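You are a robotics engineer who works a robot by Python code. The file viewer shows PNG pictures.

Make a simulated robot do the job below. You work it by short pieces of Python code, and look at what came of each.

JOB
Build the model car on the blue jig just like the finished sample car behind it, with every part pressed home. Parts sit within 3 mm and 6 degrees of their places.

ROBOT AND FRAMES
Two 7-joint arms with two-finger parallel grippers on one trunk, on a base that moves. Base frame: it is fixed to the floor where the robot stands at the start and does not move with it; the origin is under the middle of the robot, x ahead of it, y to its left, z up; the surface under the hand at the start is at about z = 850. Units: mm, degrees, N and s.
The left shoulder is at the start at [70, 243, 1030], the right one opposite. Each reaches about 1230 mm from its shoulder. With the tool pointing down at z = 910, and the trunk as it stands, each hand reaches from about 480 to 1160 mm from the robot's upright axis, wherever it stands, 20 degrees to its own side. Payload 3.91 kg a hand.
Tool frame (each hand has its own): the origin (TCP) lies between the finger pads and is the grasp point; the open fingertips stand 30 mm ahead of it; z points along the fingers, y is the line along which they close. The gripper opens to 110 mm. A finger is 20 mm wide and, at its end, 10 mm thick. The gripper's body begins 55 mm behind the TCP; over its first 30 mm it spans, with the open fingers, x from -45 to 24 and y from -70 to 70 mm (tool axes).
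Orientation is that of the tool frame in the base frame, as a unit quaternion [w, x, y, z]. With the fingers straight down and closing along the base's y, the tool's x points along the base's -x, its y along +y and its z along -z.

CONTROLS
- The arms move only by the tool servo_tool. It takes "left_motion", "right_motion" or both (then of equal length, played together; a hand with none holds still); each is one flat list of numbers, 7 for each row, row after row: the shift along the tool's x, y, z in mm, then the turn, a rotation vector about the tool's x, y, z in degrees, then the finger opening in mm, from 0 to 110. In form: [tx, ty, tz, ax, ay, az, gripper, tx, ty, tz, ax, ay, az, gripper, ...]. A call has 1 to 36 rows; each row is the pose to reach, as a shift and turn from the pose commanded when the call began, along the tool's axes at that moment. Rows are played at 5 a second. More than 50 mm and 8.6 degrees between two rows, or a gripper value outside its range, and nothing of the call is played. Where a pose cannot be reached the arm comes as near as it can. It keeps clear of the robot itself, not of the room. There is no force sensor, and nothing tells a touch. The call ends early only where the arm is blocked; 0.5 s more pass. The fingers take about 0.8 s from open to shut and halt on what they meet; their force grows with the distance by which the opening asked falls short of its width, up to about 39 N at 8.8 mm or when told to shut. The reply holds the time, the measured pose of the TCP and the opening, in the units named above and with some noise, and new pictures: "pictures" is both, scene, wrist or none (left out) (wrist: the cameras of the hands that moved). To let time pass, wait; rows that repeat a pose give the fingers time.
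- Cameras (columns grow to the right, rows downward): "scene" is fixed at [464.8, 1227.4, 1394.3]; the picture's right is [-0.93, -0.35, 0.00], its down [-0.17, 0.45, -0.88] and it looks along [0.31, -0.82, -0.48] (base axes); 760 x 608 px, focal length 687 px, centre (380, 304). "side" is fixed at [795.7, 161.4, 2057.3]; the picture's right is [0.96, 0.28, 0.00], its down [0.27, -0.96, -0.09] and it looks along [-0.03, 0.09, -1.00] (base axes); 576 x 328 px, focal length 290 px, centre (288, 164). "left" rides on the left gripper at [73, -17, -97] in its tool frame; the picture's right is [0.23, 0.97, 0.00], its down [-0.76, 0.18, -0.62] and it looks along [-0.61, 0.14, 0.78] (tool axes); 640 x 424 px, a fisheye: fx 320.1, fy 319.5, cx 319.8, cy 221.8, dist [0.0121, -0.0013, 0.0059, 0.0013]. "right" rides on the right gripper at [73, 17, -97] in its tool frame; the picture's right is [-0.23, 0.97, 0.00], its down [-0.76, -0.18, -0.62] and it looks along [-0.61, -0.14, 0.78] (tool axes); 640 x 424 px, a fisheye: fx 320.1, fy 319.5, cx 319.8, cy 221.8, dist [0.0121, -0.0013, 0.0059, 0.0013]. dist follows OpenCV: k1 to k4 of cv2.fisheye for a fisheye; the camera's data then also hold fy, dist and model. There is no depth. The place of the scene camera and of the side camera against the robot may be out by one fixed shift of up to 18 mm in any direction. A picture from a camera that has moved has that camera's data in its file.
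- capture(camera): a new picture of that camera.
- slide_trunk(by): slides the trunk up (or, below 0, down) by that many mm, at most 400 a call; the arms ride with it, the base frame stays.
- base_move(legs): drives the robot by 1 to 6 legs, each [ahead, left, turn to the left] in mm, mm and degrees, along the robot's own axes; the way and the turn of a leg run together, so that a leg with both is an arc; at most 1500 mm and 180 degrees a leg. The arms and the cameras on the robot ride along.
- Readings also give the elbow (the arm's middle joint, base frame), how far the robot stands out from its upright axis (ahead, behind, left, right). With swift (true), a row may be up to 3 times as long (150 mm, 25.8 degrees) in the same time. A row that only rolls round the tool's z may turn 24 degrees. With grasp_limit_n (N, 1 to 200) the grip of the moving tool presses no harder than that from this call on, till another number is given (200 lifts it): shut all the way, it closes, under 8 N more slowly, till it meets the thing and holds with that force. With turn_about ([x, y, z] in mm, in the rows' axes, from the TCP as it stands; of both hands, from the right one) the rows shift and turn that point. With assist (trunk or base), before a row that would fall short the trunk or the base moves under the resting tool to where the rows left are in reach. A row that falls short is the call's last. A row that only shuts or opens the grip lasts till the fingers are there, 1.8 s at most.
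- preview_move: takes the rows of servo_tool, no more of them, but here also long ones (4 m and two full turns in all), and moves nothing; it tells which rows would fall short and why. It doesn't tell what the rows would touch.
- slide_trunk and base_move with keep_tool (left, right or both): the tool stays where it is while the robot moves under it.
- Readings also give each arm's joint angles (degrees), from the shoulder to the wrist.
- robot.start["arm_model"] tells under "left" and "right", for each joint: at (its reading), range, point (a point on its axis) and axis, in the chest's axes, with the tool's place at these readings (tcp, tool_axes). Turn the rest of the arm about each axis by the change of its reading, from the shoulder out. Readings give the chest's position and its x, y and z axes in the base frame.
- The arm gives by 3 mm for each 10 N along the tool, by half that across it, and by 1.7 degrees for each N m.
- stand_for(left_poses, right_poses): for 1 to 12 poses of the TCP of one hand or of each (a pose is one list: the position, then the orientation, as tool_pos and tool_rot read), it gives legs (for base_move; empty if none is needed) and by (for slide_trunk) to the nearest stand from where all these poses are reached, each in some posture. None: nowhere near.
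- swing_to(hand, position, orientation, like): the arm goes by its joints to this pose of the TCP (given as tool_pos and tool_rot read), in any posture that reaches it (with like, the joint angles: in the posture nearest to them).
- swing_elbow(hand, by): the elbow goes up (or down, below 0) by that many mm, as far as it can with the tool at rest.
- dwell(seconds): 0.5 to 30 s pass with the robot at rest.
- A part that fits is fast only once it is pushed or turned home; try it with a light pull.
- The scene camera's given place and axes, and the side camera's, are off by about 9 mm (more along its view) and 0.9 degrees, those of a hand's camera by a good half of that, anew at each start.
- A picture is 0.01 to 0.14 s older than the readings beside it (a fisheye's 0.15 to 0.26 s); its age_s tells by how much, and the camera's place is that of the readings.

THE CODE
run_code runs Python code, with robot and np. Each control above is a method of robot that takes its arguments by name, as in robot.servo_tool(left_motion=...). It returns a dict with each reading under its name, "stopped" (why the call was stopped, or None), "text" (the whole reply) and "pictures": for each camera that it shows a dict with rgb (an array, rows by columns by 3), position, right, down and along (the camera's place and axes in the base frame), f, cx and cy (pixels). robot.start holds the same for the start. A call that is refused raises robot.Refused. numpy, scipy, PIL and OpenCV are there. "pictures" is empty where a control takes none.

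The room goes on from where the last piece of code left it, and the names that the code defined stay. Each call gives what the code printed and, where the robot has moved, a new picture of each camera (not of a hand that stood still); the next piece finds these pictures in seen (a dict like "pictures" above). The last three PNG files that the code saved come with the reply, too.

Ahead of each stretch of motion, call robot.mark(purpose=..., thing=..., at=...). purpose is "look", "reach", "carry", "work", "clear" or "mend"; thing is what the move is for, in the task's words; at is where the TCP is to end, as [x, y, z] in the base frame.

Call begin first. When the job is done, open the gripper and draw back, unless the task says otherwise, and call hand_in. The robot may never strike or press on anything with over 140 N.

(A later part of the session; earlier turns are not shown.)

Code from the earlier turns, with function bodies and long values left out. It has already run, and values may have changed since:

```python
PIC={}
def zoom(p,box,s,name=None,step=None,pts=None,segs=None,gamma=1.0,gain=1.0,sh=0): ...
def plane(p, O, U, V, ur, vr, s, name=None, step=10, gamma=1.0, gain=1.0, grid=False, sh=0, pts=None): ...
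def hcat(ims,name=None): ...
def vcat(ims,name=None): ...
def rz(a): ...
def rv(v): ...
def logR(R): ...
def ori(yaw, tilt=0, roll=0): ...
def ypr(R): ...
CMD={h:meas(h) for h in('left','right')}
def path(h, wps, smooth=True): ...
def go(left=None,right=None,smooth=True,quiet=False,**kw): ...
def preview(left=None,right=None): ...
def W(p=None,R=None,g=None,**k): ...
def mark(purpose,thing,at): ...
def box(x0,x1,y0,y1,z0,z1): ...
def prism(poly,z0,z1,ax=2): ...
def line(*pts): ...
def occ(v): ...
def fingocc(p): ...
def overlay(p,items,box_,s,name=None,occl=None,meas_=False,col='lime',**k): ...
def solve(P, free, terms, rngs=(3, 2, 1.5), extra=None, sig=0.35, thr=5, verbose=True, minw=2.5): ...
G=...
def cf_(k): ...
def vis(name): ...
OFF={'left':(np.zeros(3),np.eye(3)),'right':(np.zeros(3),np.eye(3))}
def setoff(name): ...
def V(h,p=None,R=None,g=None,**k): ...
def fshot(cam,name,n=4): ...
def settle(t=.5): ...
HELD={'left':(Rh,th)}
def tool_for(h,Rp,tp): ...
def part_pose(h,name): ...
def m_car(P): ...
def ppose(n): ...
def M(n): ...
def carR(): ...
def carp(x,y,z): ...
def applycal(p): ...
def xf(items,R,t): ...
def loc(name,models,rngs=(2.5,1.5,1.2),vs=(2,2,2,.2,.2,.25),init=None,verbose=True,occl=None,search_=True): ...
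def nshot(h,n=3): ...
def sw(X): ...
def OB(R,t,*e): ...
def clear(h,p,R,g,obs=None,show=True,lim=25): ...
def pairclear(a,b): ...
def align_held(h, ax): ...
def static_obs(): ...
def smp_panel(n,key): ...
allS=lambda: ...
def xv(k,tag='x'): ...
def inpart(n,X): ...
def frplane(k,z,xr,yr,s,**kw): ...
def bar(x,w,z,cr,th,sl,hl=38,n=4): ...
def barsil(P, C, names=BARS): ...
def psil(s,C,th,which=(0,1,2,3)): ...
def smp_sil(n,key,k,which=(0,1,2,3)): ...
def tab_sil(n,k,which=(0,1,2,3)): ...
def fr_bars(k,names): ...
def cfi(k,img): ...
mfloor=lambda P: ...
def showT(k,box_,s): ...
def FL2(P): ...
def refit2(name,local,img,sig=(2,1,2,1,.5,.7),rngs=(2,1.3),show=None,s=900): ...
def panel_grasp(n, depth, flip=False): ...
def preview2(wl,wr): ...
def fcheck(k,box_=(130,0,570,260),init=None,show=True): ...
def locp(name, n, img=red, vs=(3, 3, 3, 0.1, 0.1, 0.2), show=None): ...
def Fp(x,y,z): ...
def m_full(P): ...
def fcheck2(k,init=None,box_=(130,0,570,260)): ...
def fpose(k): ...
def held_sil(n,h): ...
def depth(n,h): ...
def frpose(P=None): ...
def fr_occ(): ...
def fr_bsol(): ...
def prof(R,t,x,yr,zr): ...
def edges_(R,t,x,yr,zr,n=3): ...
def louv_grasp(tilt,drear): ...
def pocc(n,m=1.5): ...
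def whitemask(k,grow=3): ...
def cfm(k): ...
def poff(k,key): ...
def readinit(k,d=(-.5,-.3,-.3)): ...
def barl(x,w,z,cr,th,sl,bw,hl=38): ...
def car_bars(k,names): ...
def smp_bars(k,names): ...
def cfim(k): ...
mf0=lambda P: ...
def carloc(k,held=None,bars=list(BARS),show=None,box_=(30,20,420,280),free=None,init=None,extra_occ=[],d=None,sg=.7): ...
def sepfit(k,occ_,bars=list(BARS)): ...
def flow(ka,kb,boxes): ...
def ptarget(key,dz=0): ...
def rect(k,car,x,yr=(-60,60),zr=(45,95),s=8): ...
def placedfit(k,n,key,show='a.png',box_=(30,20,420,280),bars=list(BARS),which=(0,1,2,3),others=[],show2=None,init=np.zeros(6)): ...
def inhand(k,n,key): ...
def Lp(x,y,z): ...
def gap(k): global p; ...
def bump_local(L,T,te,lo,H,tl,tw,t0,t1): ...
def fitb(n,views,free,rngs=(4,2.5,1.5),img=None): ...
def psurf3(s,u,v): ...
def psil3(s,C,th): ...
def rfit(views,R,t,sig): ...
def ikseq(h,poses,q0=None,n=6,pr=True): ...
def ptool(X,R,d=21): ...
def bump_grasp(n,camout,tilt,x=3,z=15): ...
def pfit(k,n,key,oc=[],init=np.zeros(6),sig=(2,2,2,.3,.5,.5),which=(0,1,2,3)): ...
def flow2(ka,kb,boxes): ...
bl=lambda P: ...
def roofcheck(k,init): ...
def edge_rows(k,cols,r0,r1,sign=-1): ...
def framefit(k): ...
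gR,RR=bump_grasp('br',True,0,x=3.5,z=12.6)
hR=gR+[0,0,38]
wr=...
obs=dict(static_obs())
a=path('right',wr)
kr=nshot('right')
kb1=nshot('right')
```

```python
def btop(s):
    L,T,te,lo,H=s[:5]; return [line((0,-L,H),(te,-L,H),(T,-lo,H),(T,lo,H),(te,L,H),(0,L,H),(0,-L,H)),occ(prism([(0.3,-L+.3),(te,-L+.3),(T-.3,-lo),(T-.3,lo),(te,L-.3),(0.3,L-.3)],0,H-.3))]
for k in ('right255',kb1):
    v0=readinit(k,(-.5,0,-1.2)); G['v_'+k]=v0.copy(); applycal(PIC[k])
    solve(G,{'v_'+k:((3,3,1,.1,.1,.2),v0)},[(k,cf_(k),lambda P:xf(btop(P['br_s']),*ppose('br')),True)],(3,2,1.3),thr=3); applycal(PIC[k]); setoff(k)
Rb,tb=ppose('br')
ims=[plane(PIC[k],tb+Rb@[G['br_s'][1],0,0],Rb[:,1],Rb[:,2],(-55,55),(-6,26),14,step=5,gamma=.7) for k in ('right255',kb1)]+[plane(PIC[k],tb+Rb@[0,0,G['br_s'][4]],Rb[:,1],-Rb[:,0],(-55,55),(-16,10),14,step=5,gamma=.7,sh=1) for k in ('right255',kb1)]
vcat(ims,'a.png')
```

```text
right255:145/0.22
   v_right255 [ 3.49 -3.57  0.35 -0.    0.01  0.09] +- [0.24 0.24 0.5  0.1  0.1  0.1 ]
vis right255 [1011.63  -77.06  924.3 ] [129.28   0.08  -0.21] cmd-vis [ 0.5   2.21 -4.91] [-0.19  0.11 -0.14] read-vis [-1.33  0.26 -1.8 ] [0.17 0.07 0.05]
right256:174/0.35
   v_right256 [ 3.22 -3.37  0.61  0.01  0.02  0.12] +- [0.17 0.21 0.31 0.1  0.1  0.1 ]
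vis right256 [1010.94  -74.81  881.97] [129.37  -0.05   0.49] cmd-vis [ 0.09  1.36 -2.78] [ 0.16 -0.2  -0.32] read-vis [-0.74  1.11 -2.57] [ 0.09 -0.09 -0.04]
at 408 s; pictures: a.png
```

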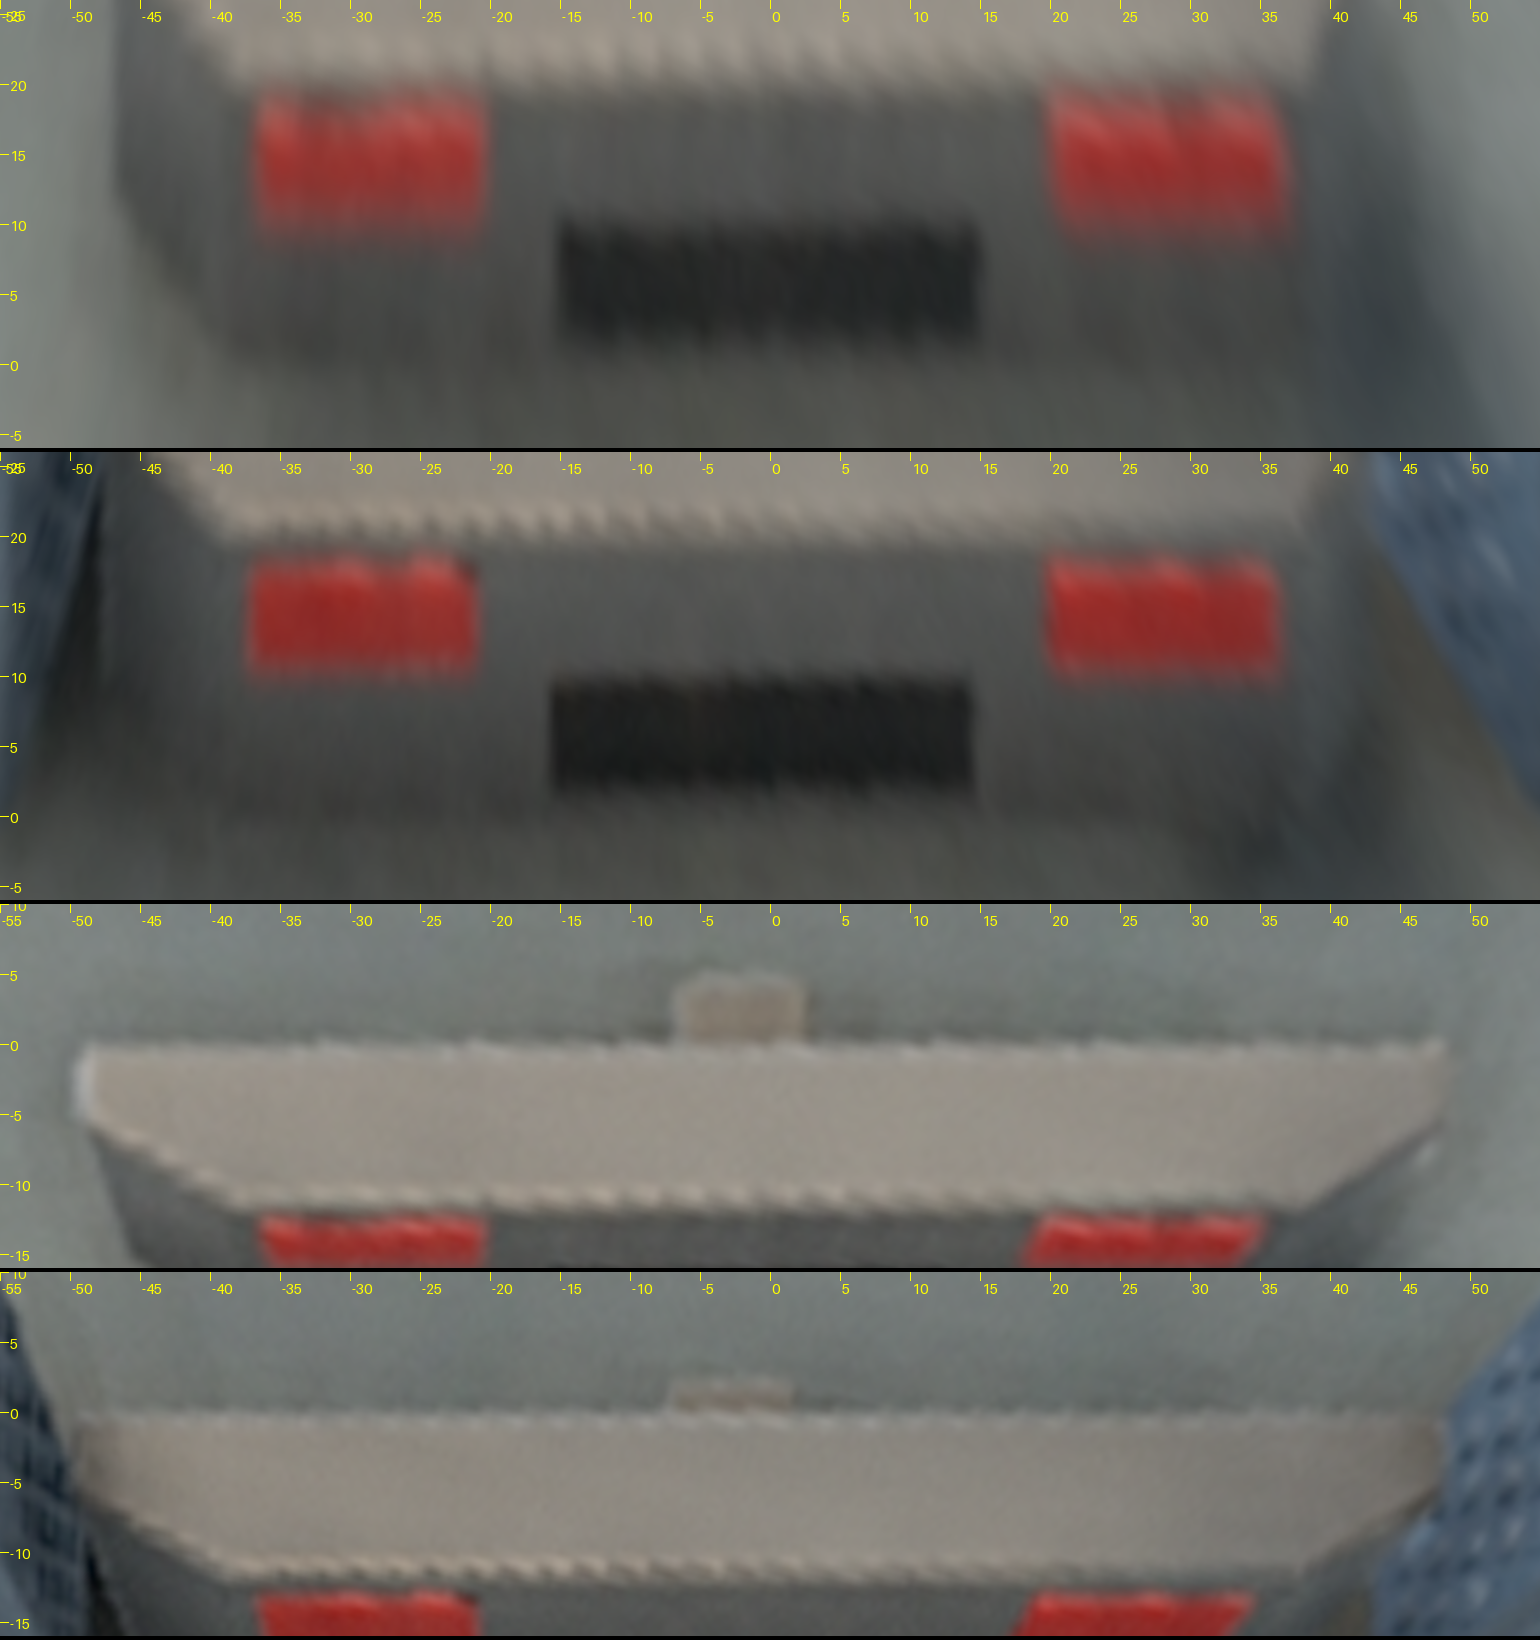

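```python
p,R=CMD['right']
go(right=[W(p+[0,0,.8],g=99,n=1),W(g=0,n=1),W(g=0,n=3)],smooth=False,grasp_limit_n=200); settle(); kb2=nshot('right',5)
G['bfc']=np.array([48.8,11.7,5.8,38.5,20.2, 20.3,36.7,10,18.5, 15,2,10])
def bface(s,plate=True):
    L,T,te,lo,H,y0,y1,z0,z1,pw,p0,p1=s; x=T+.3
    o=[line((0,-L,H),(te,-L,H),(T,-lo,H),(T,lo,H),(te,L,H),(0,L,H),(0,-L,H))]
    for sg in(-1,1): o.append(line((x,sg*y0,z0),(x,sg*y1,z0),(x,sg*y1,z1),(x,sg*y0,z1),(x,sg*y0,z0)))
    if plate: o.append(line((x,-pw,p0),(x,pw,p0),(x,pw,p1),(x,-pw,p1),(x,-pw,p0)))
    return o
ks=['right255',kb1]; fr={'bfc':[.1,.3,.5,1,.3,1,1,1,1,1,1,1]}
for k in ks: fr['v_'+k]=((3,3,2,.1,.1,.2),G['v_'+k].copy())
mb=lambda P:xf(bface(P['bfc']),*ppose('br'))
solve(G,fr,[(k,cf_(k),mb,True) for k in ks],(2,1.3),thr=3)
for k in ks: applycal(PIC[k]); print(vis(k)[0],PIC[k]['tp'])
t_,R_=vis(kb1); HELD['right']=(R_.T@Rb,R_.T@(tb-t_)+[0,0,.8]); print(HELD['right'][1],align_held('right',1)); HELD['right'][1][1]=-.4
refit2(kb2,lambda P:bface(P['bfc']),None,sig=(2,1,1.5,.4,2,.4),rngs=(3,2,1.3),show=(180,120,460,260),s=1500)
```

```text
right [1010.   -74.5  880.5] [129.07  -0.25   0.26] w 96.7 | err [-1.03 -1.05  0.51] [-0.17 -0.1   0.02] | q [ 107.   26. -111.   84.  -74.   79.  104.]
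right255:238/0.21 right256:304/0.25
   bfc [48.81 11.51  5.33 38.04 20.2  20.32 36.77 10.45 18.15 15.16  1.78 10.06] +- [0.1  0.08 0.22 0.34 0.25 0.16 0.21 0.29 0.28 0.14 0.31 0.29]
   v_right255 [ 3.78 -3.57  0.5   0.01  0.02  0.03] +- [0.23 0.4  0.79 0.1  0.1  0.08]
   v_right256 [ 3.81 -3.19  0.74  0.    0.02  0.14] +- [0.17 0.33 0.54 0.1  0.1  0.08]
[1011.92  -77.06  924.45] [1010.3  -76.8  922.5]
[1011.54  -74.63  882.1 ] [1010.2  -73.7  879.4]
[-3.88  0.47 33.51] [-0.49 -0.   -0.24]
right257:280/0.29
   h [-0.85 -0.33 -0.7   0.09  0.02 -0.05] +- [0.18 0.13 0.3  0.31 0.29 0.2 ]
held [-4.73 -0.73 32.81]
at 410 s; pictures: scene, right, side, a.png
```

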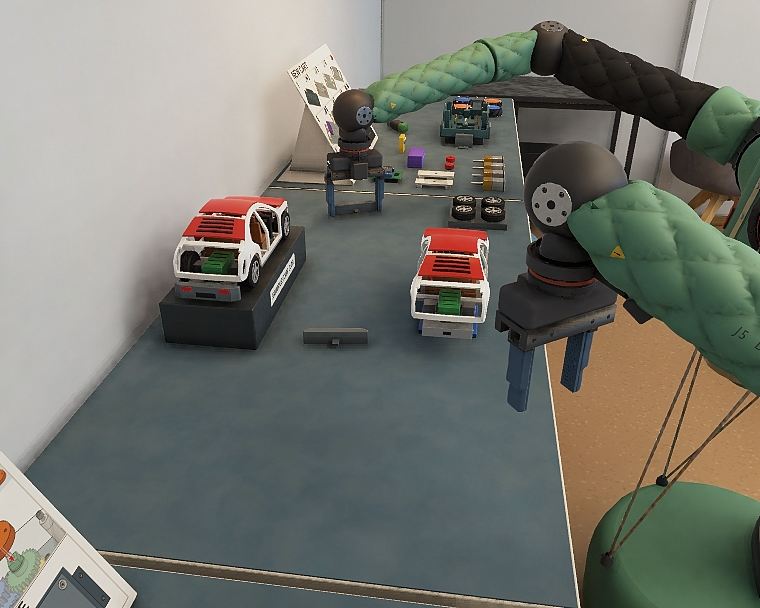

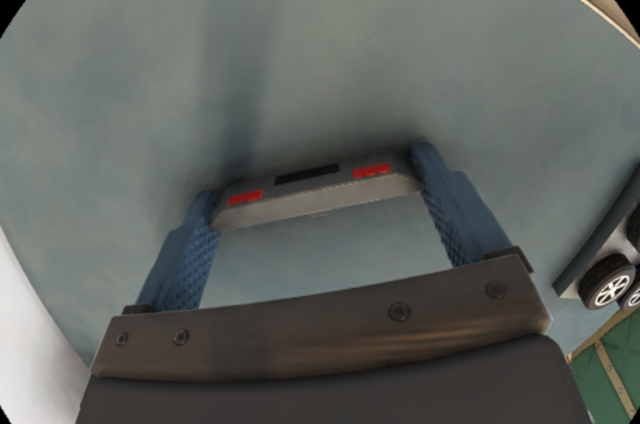

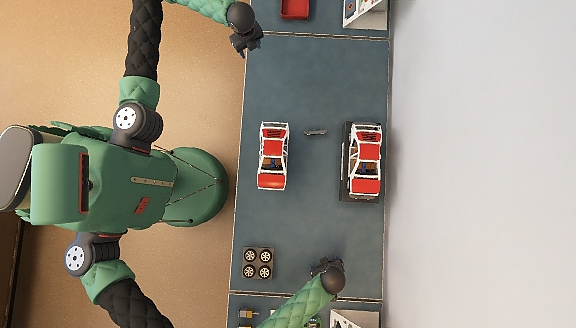

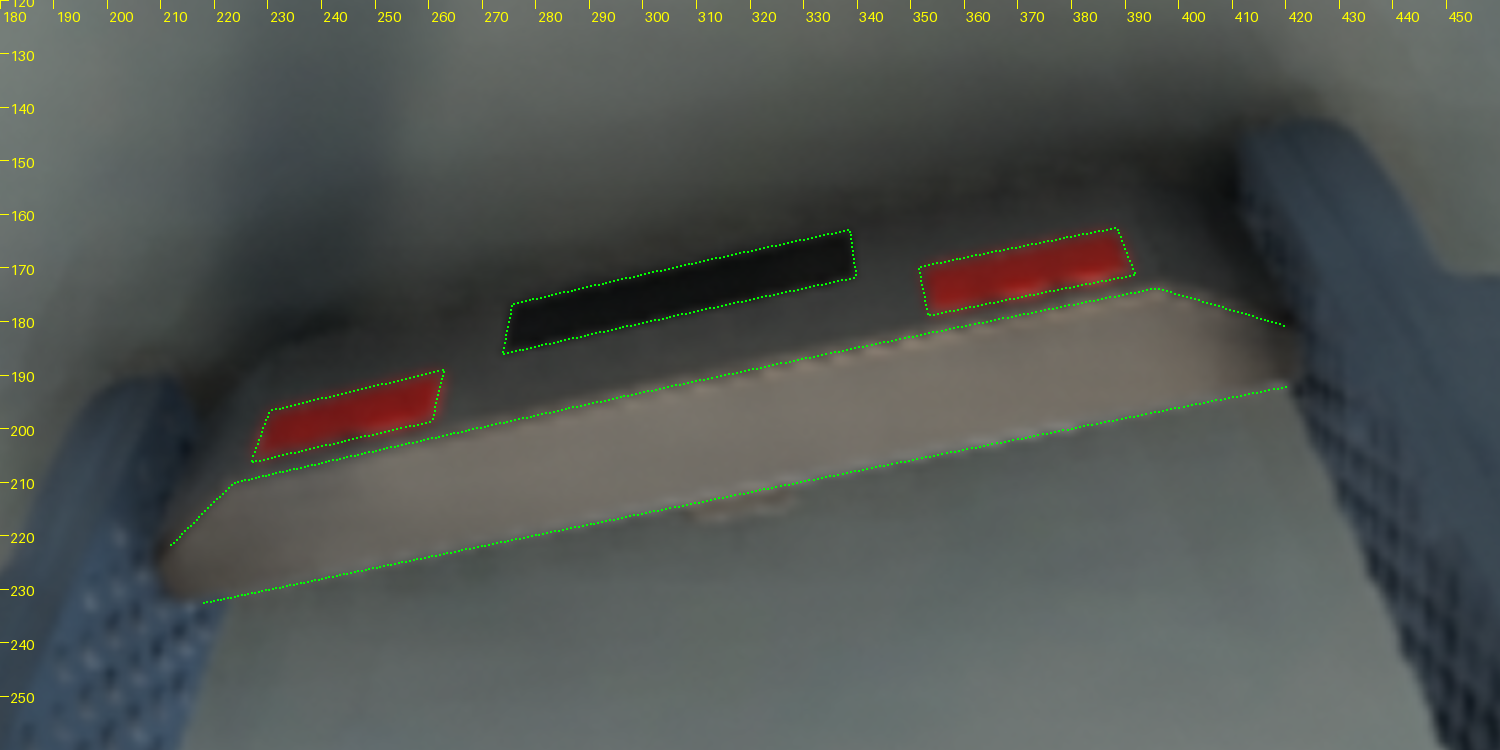

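```python
SLOTZ=-7.8; TABZ=5.55
def btarget(end,out=0,dy=0,dz=0):
    x=(126.5+out) if end>0 else (-145-out); return carR()@rz(0 if end>0 else 180),carp(x,dy,SLOTZ-TABZ+dz)
OFF['right']=(np.array([1.5,1.5,-1.4]),rv([0,0,-.25]))
pI,RI=tool_for('right',*btarget(-1,24)); print(pI,ypr(RI))
p,R=CMD['right']
wr=[W(p+[-8,10,45],v=22),W([900,70,1010],ori(-190,0)),W([820,300,1050],ori(-125,0)),W([720,470,1030],ori(-85,0)),V('right',pI+[-3,14,45],RI,v=32),V('right',pI,RI,v=16)]
a=path('right',wr); print(len(a),min(pairclear([(*CMD['left'],60)],[(x[0],x[1],97) for x in a])))
for r in a:
    o=[x for x in clear('right',r[0],r[1],97,obs,show=False,lim=25) if x[2]!='table']
    if o: print(r[0].round(),o)
preview(right=wr)
```

```text
[654.22 441.46 919.6 ] [-76.26  -0.02   0.12]
28 95
[ 788.  355. 1044.] [(24.0, 'fing', 'car')]
[ 769.  387. 1040.] [(20.1, 'fing', 'car')]
[ 749.  420. 1036.] [(16.3, 'fing', 'car')]
[653. 455. 956.] [(22.8, 'body', 'car')]
[654. 450. 941.] [(7.6, 'body', 'car'), (24.7, 'fing', 'car')]
[655. 445. 926.] [(-7.5, 'body', 'car'), (19.9, 'fing', 'car')]
[656. 443. 918.] [(-15.0, 'body', 'car'), (17.5, 'fing', 'car')]
right every row is in reach
at 410 s; pictures: scene, side
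```

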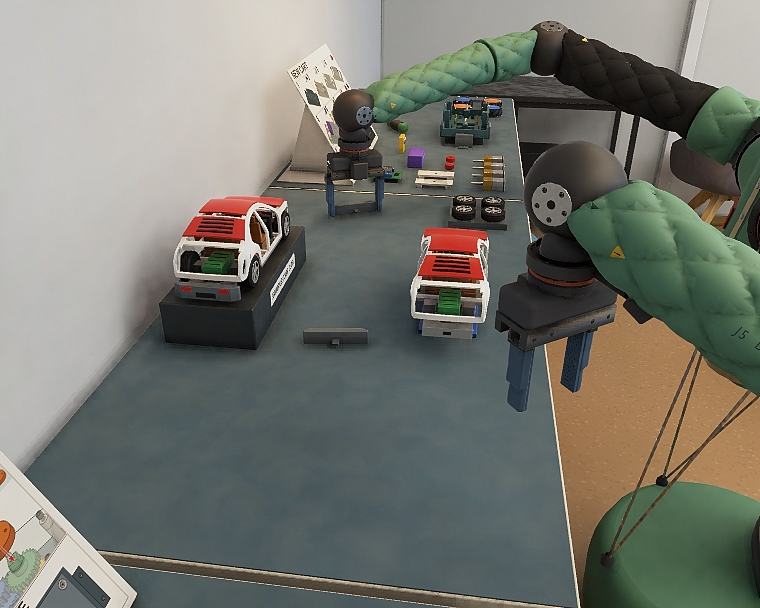

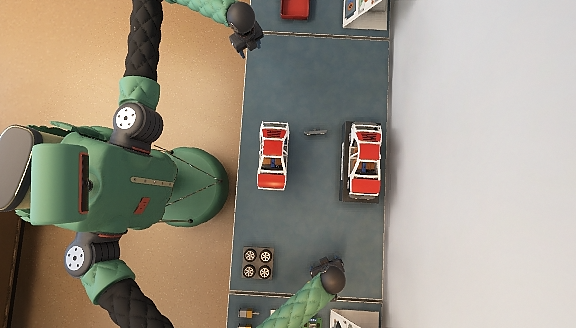

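```python
def car_obs3():
    R=carR(); t=G['car'][:3]; o=dict(static_obs())
    o.update(c_low=OB(R,t,-133,127,-56.5,56.5,-4,50),c_deck=OB(R,t,-118,62,-53,53,0,58),c_l1=OB(R,t,-104.5,45,-50,50,0,67),c_l2=OB(R,t,-94,30,-47,47,0,76),c_roof=OB(R,t,-82,15,-43,43,0,88),c_ch=OB(R,t,-145,126.5,-36,36,-15,0),jig=OB(R,t,-81,81,-46,46,-52,-44),jig2=OB(R,t,-50,50,-30,30,-52,-4))
    return o
obs=car_obs3()
def chk(h,w,g=None,lim=20,skip=('table',)):
    for r in path(h,w):
        o=[x for x in clear(h,r[0]-OFF[h][0],r[1],r[2] if g is None else g,obs,show=False,lim=lim) if x[2] not in skip]
        if o: print(h,r[0].round(),o[:4])
chk('right',wr,97); clear('right',*tool_for('right',*btarget(-1,0)),107,obs,lim=20)
mark('carry','rear bumper',tool_for('right',*btarget(-1,0))[0])
go(right=wr); settle(); kb3=nshot('right',5); fshot('scene','scene57',6)
refit2(kb3,lambda P:bface(P['bfc']),None,sig=(1,1,1,.4,2,.4),rngs=(2,1.3))
overlay(PIC[kb3],m_car(G),(130,120,500,300),1700,'a.png',gamma=.7)
```

```text
right [656. 443. 918.] [(19.5, 'body', 'c_deck')]
right [660. 418. 920.] [-76.26  -0.02   0.12] [(5.6, 'fing', 'c_low'), (7.4, 'body', 'c_l1'), (10.6, 'body', 'c_l2'), (16.4, 'body', 'c_deck'), (16.8, 'fing', 'c_ch')]
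right [655.1 442.3 920. ] [-76.51  -0.14   0.18] w 96.7 | err [-0.62 -0.66  1.8 ] [ 0.13 -0.03 -0.01] | q [103. -15. -92.  85. -77.  85.  -4.]
right258:240/0.32
   h [-0.22 -0.16  0.05 -0.1  -0.78  0.12] +- [0.18 0.13 0.31 0.31 0.37 0.21]
held [-4.94 -0.89 32.86]
at 417 s; pictures: scene, right, side, a.png
```

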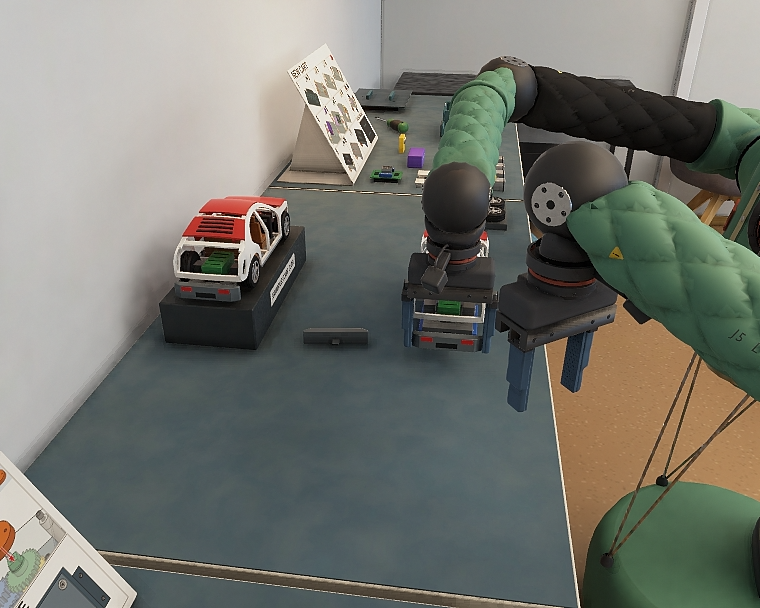

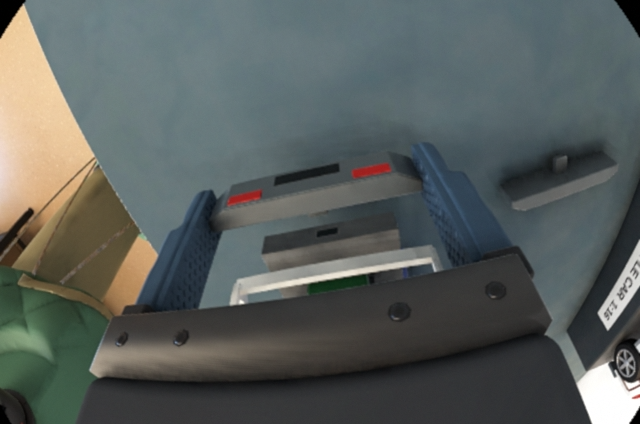

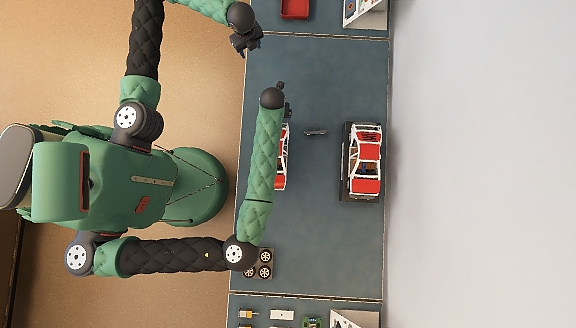

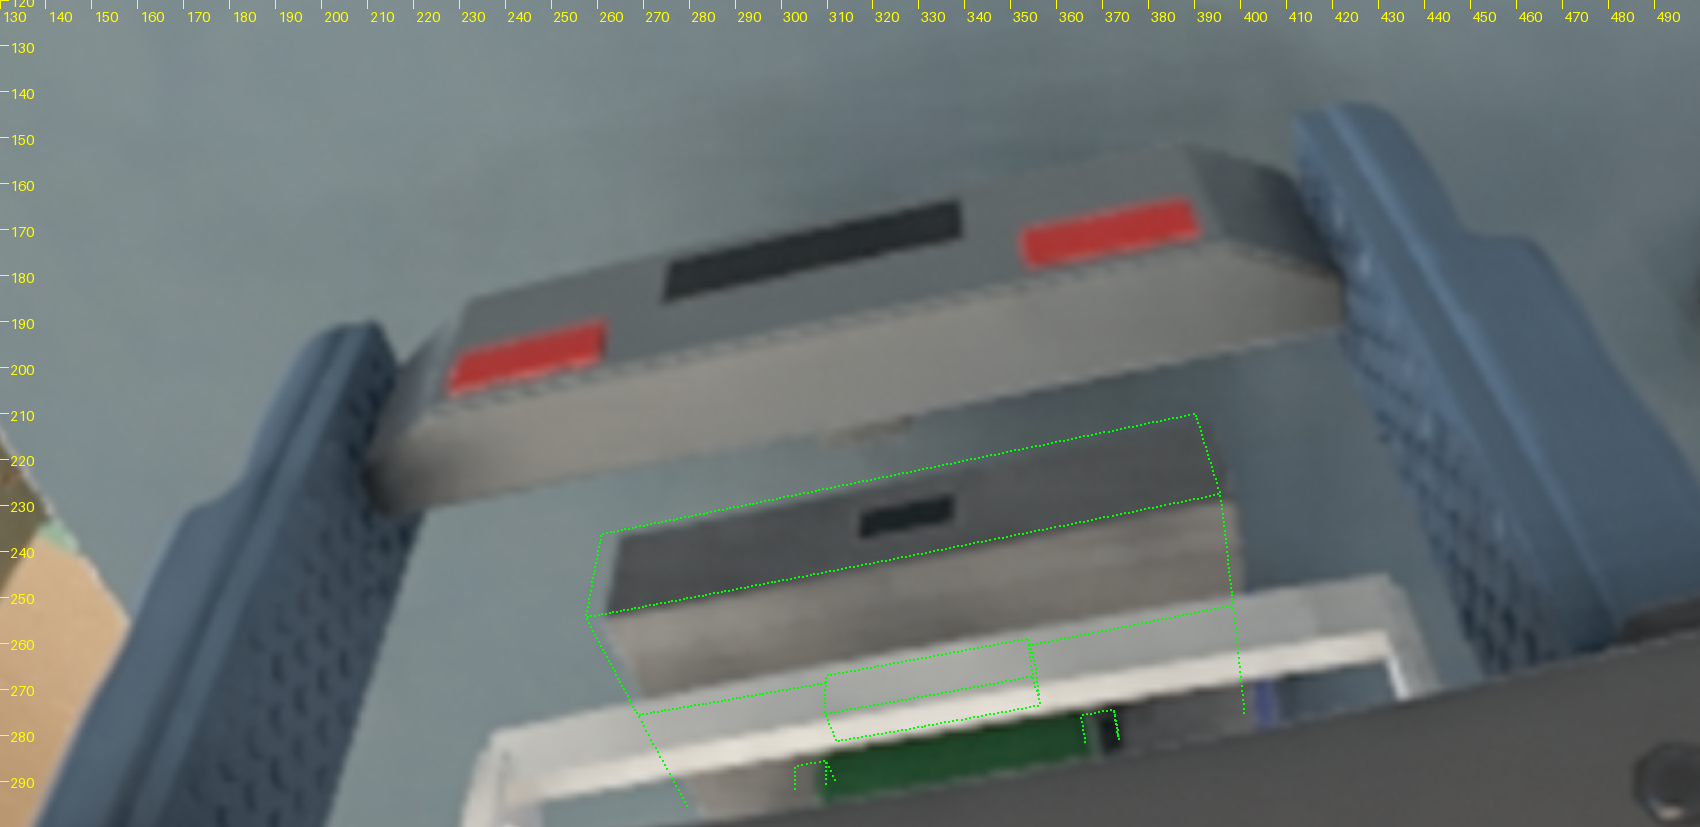

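```python
G['slot']=np.array([5.65,-10.3,-5.3,14.4])
def endmodel(P,end,ext=11):
    w,z0,z1,H=P['slot']; X=126.5 if end>0 else -144.95; c=35.88; s=-np.sign(end)
    o=[line((X,-c,0),(X,c,0),(X,c,-H),(X,-c,-H),(X,-c,0)),line((X,-w,z0),(X,w,z0),(X,w,z1),(X,-w,z1),(X,-w,z0))]
    if ext: o+=[line((X,c,0),(X+s*ext,c,0)),line((X,-c,0),(X+s*ext,-c,0))]
    return xf(o,carR(),G['car'][:3])
def bsolid(): return [prism([(0,-49),(6,-49),(12,-38.5),(12,38.5),(6,49),(0,49)],-.3,20.6),box(-12.6,0,-5.3,5.3,3.3,7.9)]
def endloc(k,end,d=(0,0,-.4),sg=(2,2,.8),init=None,show=(230,170,430,290),slotfree=False,ext=11,rngs=(4,2.5,1.3),extra_occ=[]):
    p=PIC[k]; v0=readinit(k,d); G['v_'+k]=v0.copy() if init is None else np.array(init); applycal(p)
    oc=fingocc(p)+xf(bsolid(),*part_pose(p['cam'],k))+extra_occ
    fr={'v_'+k:((*sg,.08,.08,.15),v0)}
    if slotfree: fr['slot']=[.5,.7,.7,.3]
    solve(G,fr,[(k,cf_(k),lambda P:endmodel(P,end,ext),oc)],rngs,thr=3); applycal(p); setoff(k)
    Rp,tp=part_pose(p['cam'],k); R,t=btarget(end); tip=tp+Rp@[-12.3,0,TABZ]; c=(tip-G['car'][:3])@carR()
    print('tab tip: gap %.2f  y %.2f  dz %.2f'%((c[0]-126.5) if end>0 else (-144.95-c[0]),c[1],c[2]-G['slot'][1:3].mean()),'rot(car)',carR().T@logR(Rp@R.T))
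    if show: overlay(p,endmodel(G,end,ext)+xf(bface(G['bfc'])+[box(-12.3,0,-5,5,3.55,7.55),occ(bsolid()[0]-[0,0,.6])],Rp,tp),show,1600,'a.png',gamma=.65,occl=[])
    return c
endloc(kb3,-1,d=(1.2,-.5,-.4),slotfree=True)
```

```text
right258:136/0.17
   v_right258 [-1.88  1.33  0.94 -0.    0.01  0.16] +- [0.14 0.29 0.33 0.08 0.08 0.12]
   slot [  5.58 -10.16  -5.55  14.36] +- [0.21 0.23 0.22 0.13]
vis right258 [652.65 442.17 920.28] [-76.53  -0.06   0.27] cmd-vis [ 3.08  0.79 -2.08] [-0.07  0.13  0.03] read-vis [ 2.45  0.13 -0.28] [0.06 0.11 0.02]
tab tip: gap 12.69  y -1.57  dz 0.84 rot(car) [ 0.24 -0.74 -0.4 ]
at 417 s; pictures: a.png
```

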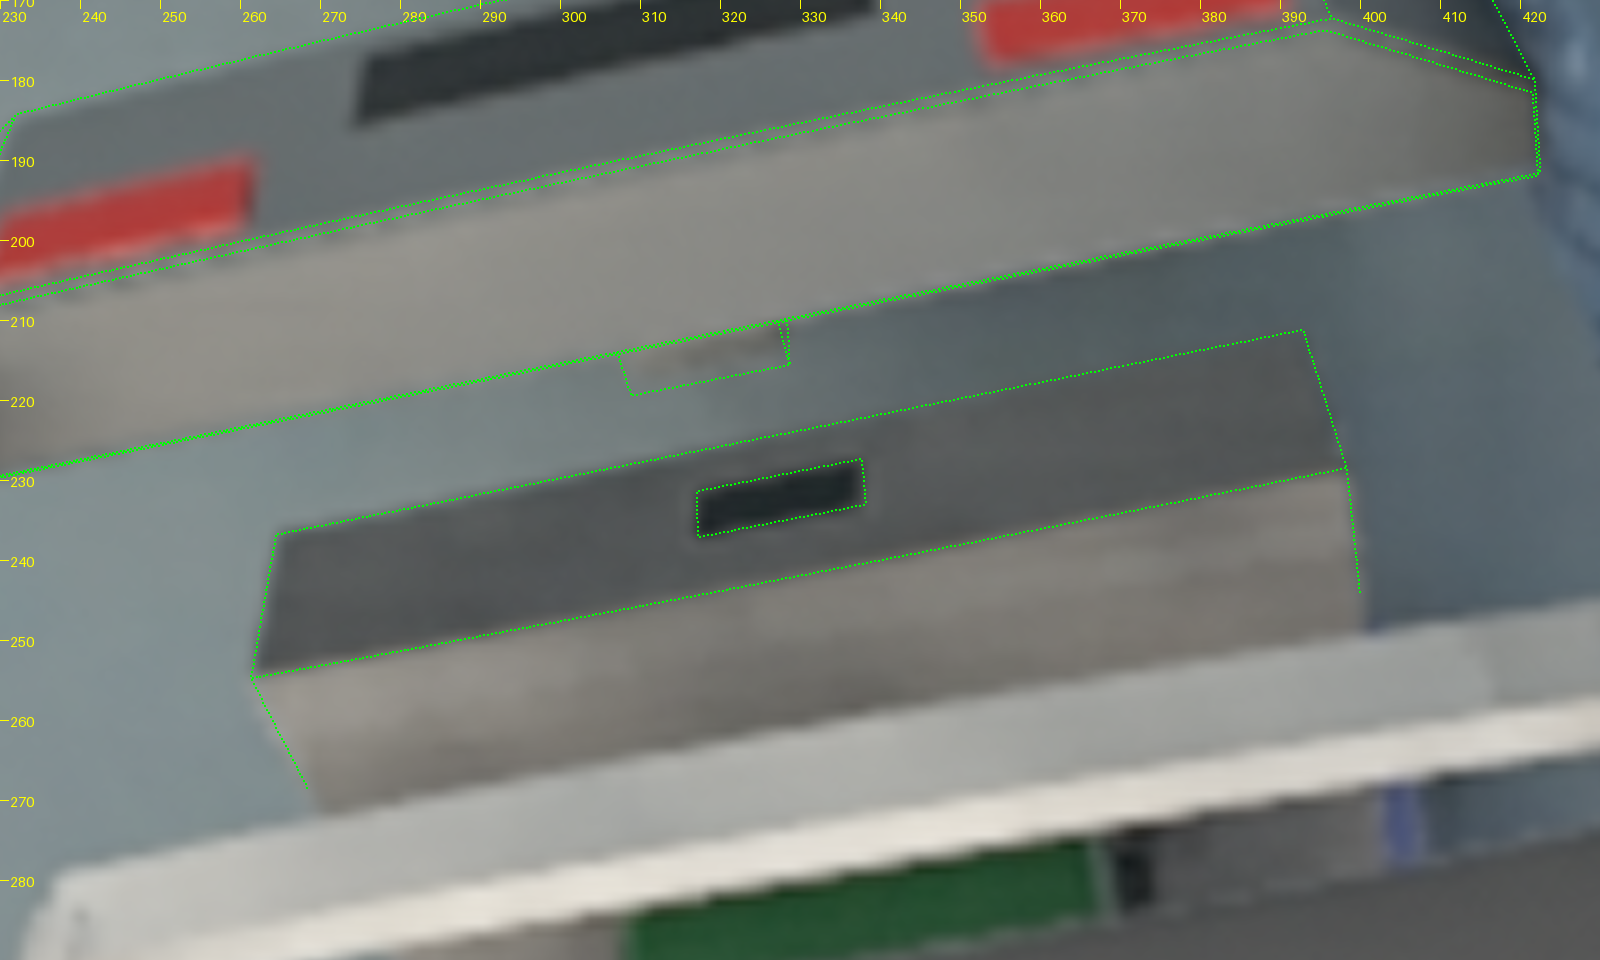

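```python
def nudge(h,d,drot=(0,0,0),about=None,**k):
    p,R=CMD[h]; Rn=rv(carR()@np.array(drot,float))@R; c=np.zeros(3) if about is None else np.array(about,float)
    return W(p+R@c-Rn@c+carR()@np.array(d,float),Rn,**k)
tipT=HELD['right'][1]+HELD['right'][0]@[-12.3,0,TABZ]
w=nudge('right',(10.6,1.57,-.7),(-.2,.3,.35),tipT,v=3)
go(right=[w]); settle(); kb4=nshot('right',5); c=endloc(kb4,-1,d=(2.3,.2,-.3),show=(270,180,380,250))
```

```text
right [657.4 431.1 918. ] [-76.03   0.04   0.32] w 96.7 | err [-2.4 -1.8  0.4] [-0.25 -0.47  0.12] | q [103. -14. -92.  86. -77.  85.  -4.]
right259:81/0.20
   v_right259 [-1.34  1.07 -0.17  0.   -0.01  0.08] +- [0.13 0.26 0.32 0.08 0.08 0.12]
vis right259 [656.3  432.46 918.81] [-75.98  -0.29   0.15] cmd-vis [ 3.5   0.44 -1.21] [-0.03  0.23 -0.18] read-vis [ 1.2  -1.16 -0.71] [-0.07  0.02 -0.22]
tab tip: gap 2.50  y -0.23  dz -0.71 rot(car) [ 0.12 -0.51  0.15]
at 418 s; pictures: scene, right, side, a.png
```

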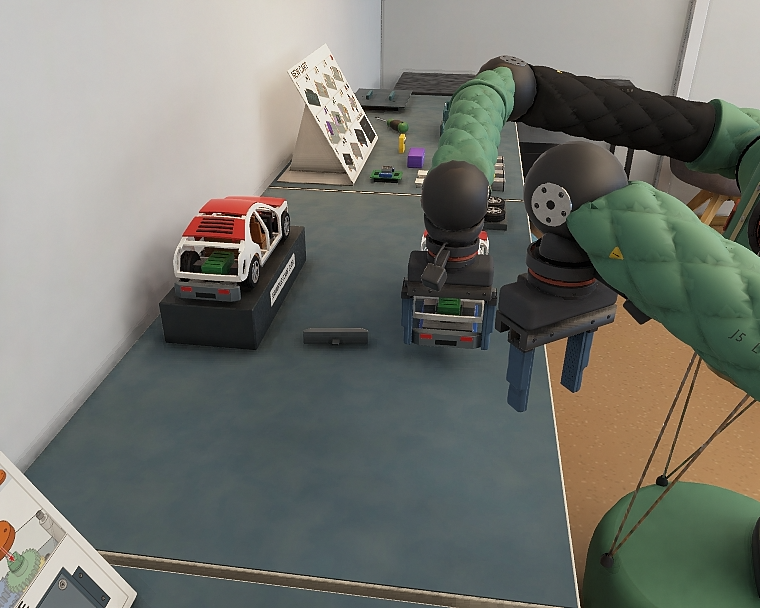

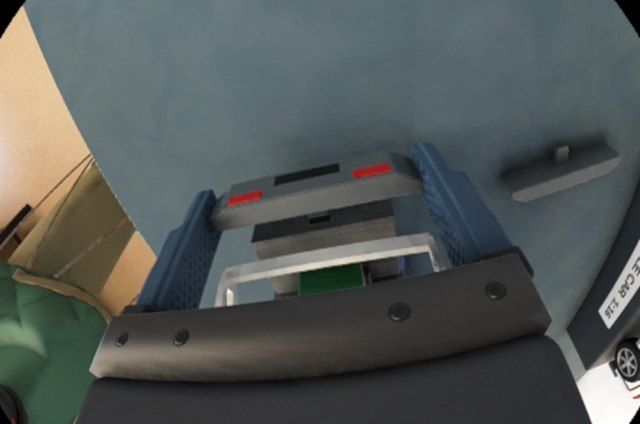

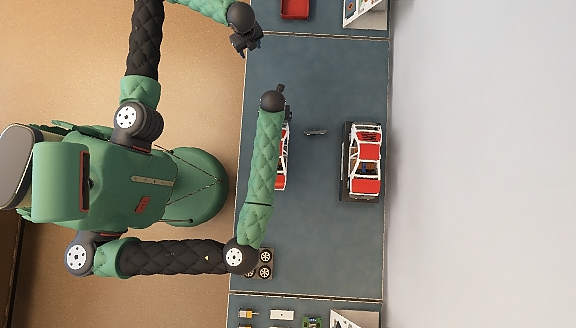

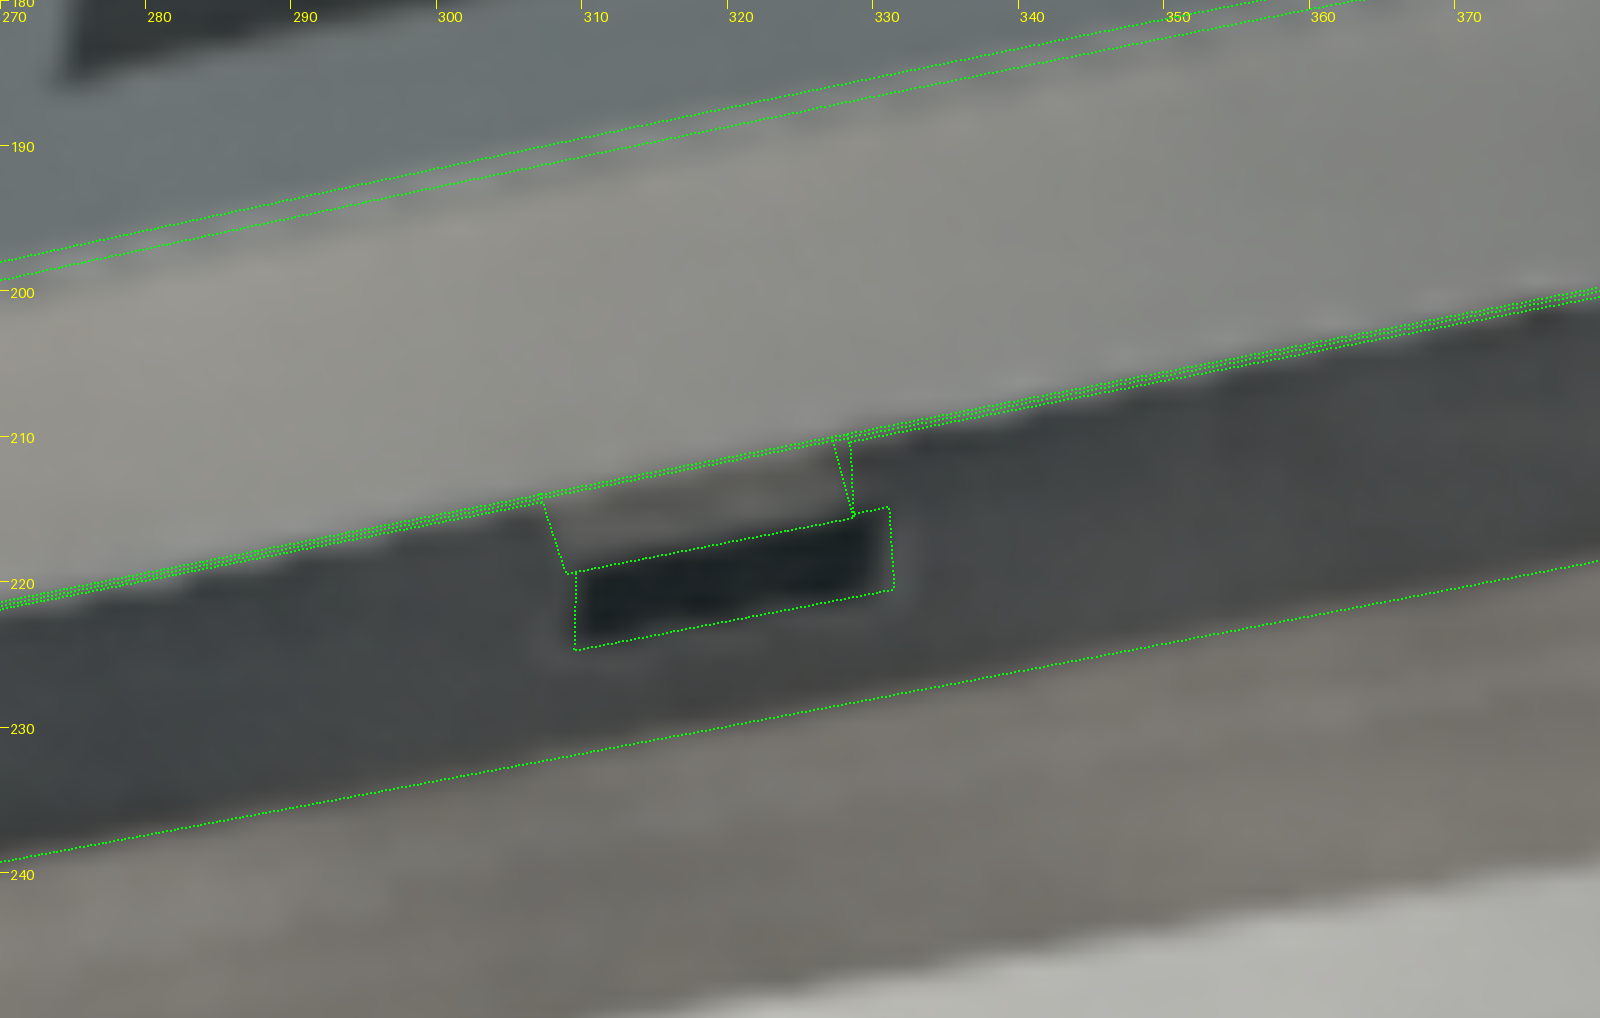

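```python
w1=nudge('right',(1,.2,.6),n=1); w2=nudge('right',(5.2,.2,.6),v=1.4)
mark('work','rear bumper',tool_for('right',*btarget(-1,0))[0])
go(right=[w1,w2],smooth=False); settle(); kb5=nshot('right',5); H0=HELD['right']
refit2(kb5,lambda P:bface(P['bfc']),None,sig=(1,1,1,.4,2,.4),rngs=(2,1.3)); HELD['right']=H0
c=endloc(kb5,-1,d=(2,-.3,-.5),show=(240,170,420,270))
```

```text
right [659.3 427.4 919.3] [-76.1  -0.5  -0.1] w 96.7 | err [-1.93 -0.5   1.1 ] [0.17 0.07 0.05] | q [103. -13. -92.  87. -77.  85.  -4.]
right260:254/0.27
   h [-0.09 -0.02 -0.04 -0.03 -0.4  -0.01] +- [0.17 0.13 0.29 0.3  0.36 0.2 ]
held [-5.03 -0.9  32.82]
right260:75/0.19
   v_right260 [-1.44  2.12  0.71 -0.    0.01  0.2 ] +- [0.13 0.28 0.34 0.08 0.08 0.11]
vis right260 [657.9  427.48 919.68] [-76.11  -0.55   0.02] cmd-vis [ 3.34  0.42 -1.48] [-0.25  0.04 -0.04] read-vis [ 1.5  -0.08 -0.38] [-0.08  0.11 -0.08]
tab tip: gap -2.59  y 0.03  dz 0.08 rot(car) [-0.   -0.25  0.02]
at 420 s; pictures: scene, right, side, a.png
```

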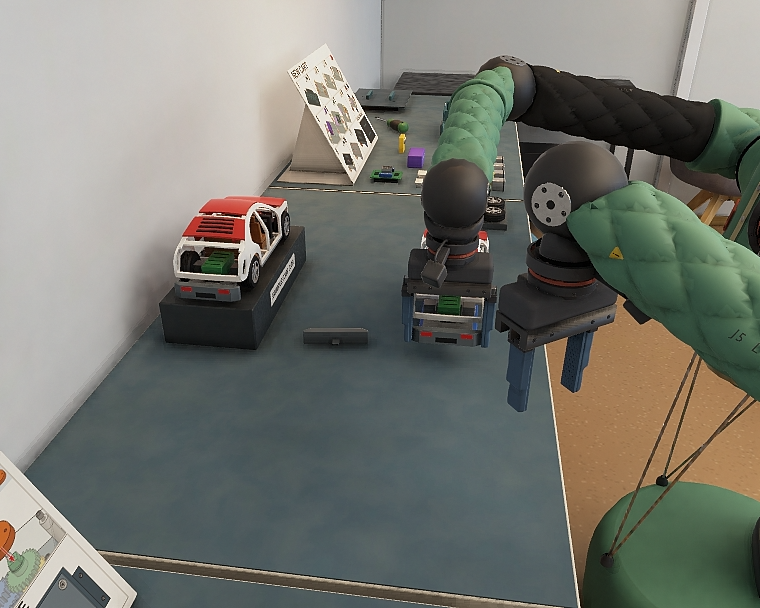

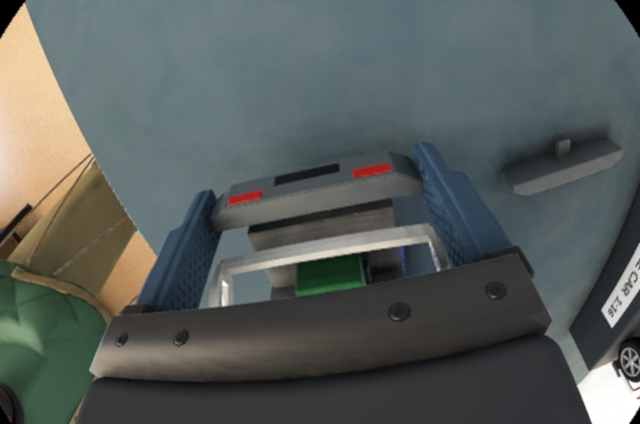

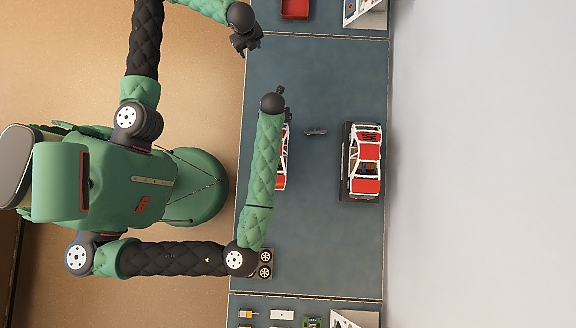

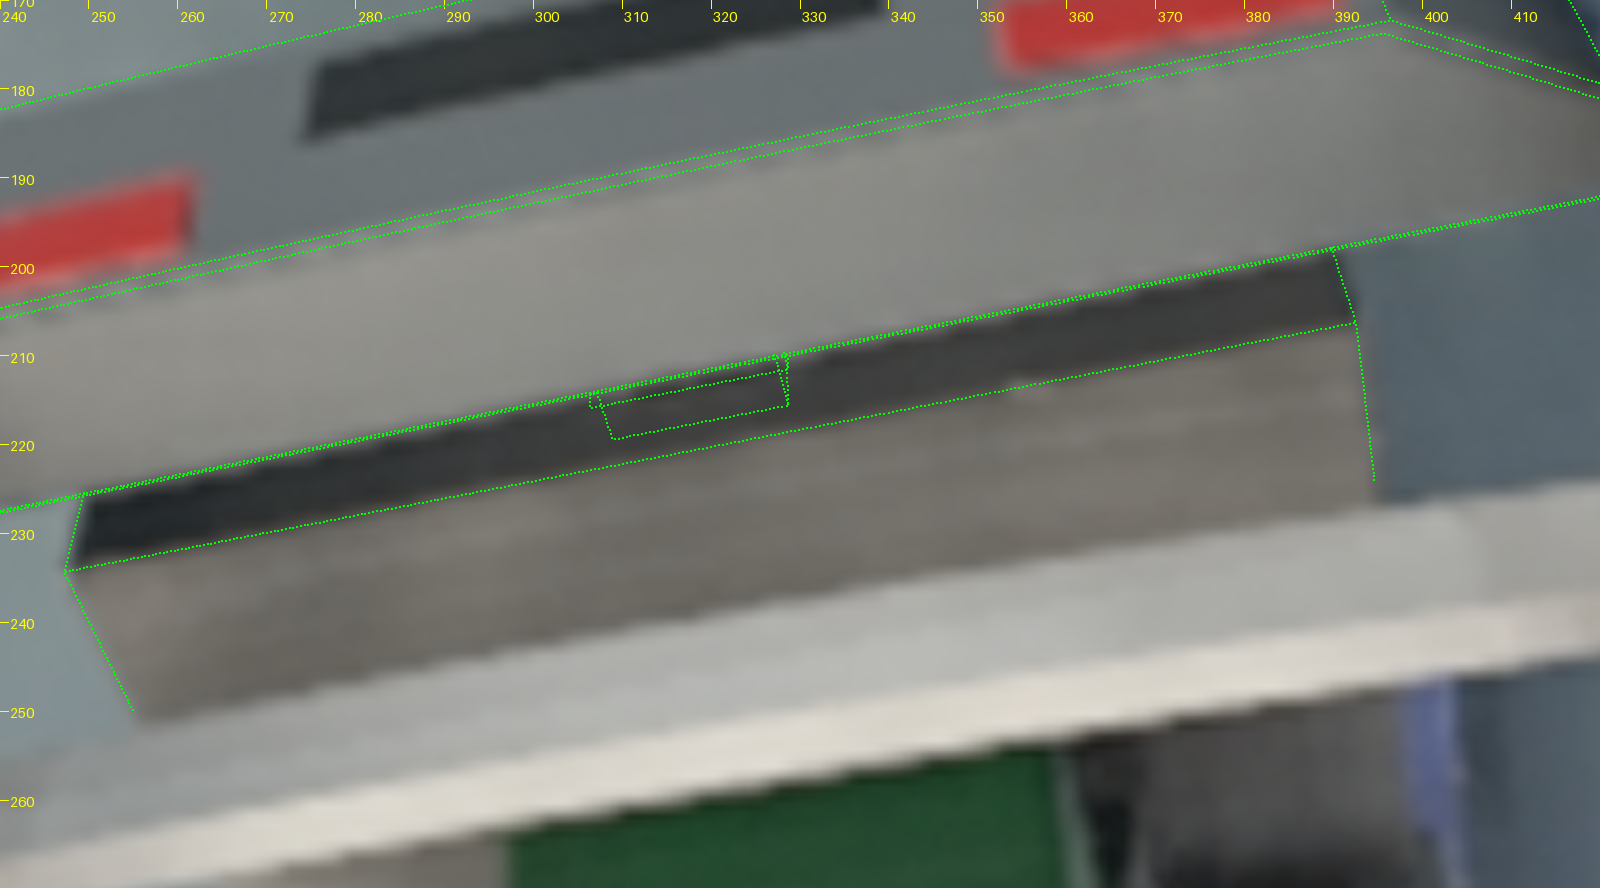

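```python
pS0,RS0=CMD['right']
go(right=[nudge('right',(9.7,0,0),v=3.3),nudge('right',(14.7,0,0),v=1.7),W(n=2)],smooth=False); settle(); kb6=nshot('right',5); fshot('scene','scene58',6)
refit2(kb6,lambda P:bface(P['bfc']),None,sig=(1,1,1,.4,2,.4),rngs=(2,1.3))
zoom(PIC[kb6],(190,140,470,290),6,'a.png',gamma=.7); print(PIC[kb6]['tp']-PIC[kb5]['tp'],(PIC[kb6]['tp']-PIC[kb5]['tp'])@carR())
hcat([zoom(PIC[k],(395,285,505,355),8) for k in ('scene57','scene58')],'b.png')
```

```text
right [661.6 418.8 918.5] [-76.61  -0.91  -0.14] w 96.7 | err [-3.14  5.17  0.3 ] [ 0.56  0.2  -0.45] | q [103. -12. -92.  88. -77.  84.  -4.]
right261:249/0.48
   h [-0.46 -0.05  0.27  0.01 -1.51  0.15] +- [0.19 0.13 0.31 0.31 0.37 0.21]
held [-5.41 -0.94 33.14]
[ 2.2 -8.6 -0.8] [ 8.88  0.09 -0.8 ]
at 422 s; pictures: scene, right, side, a.png, b.png
```

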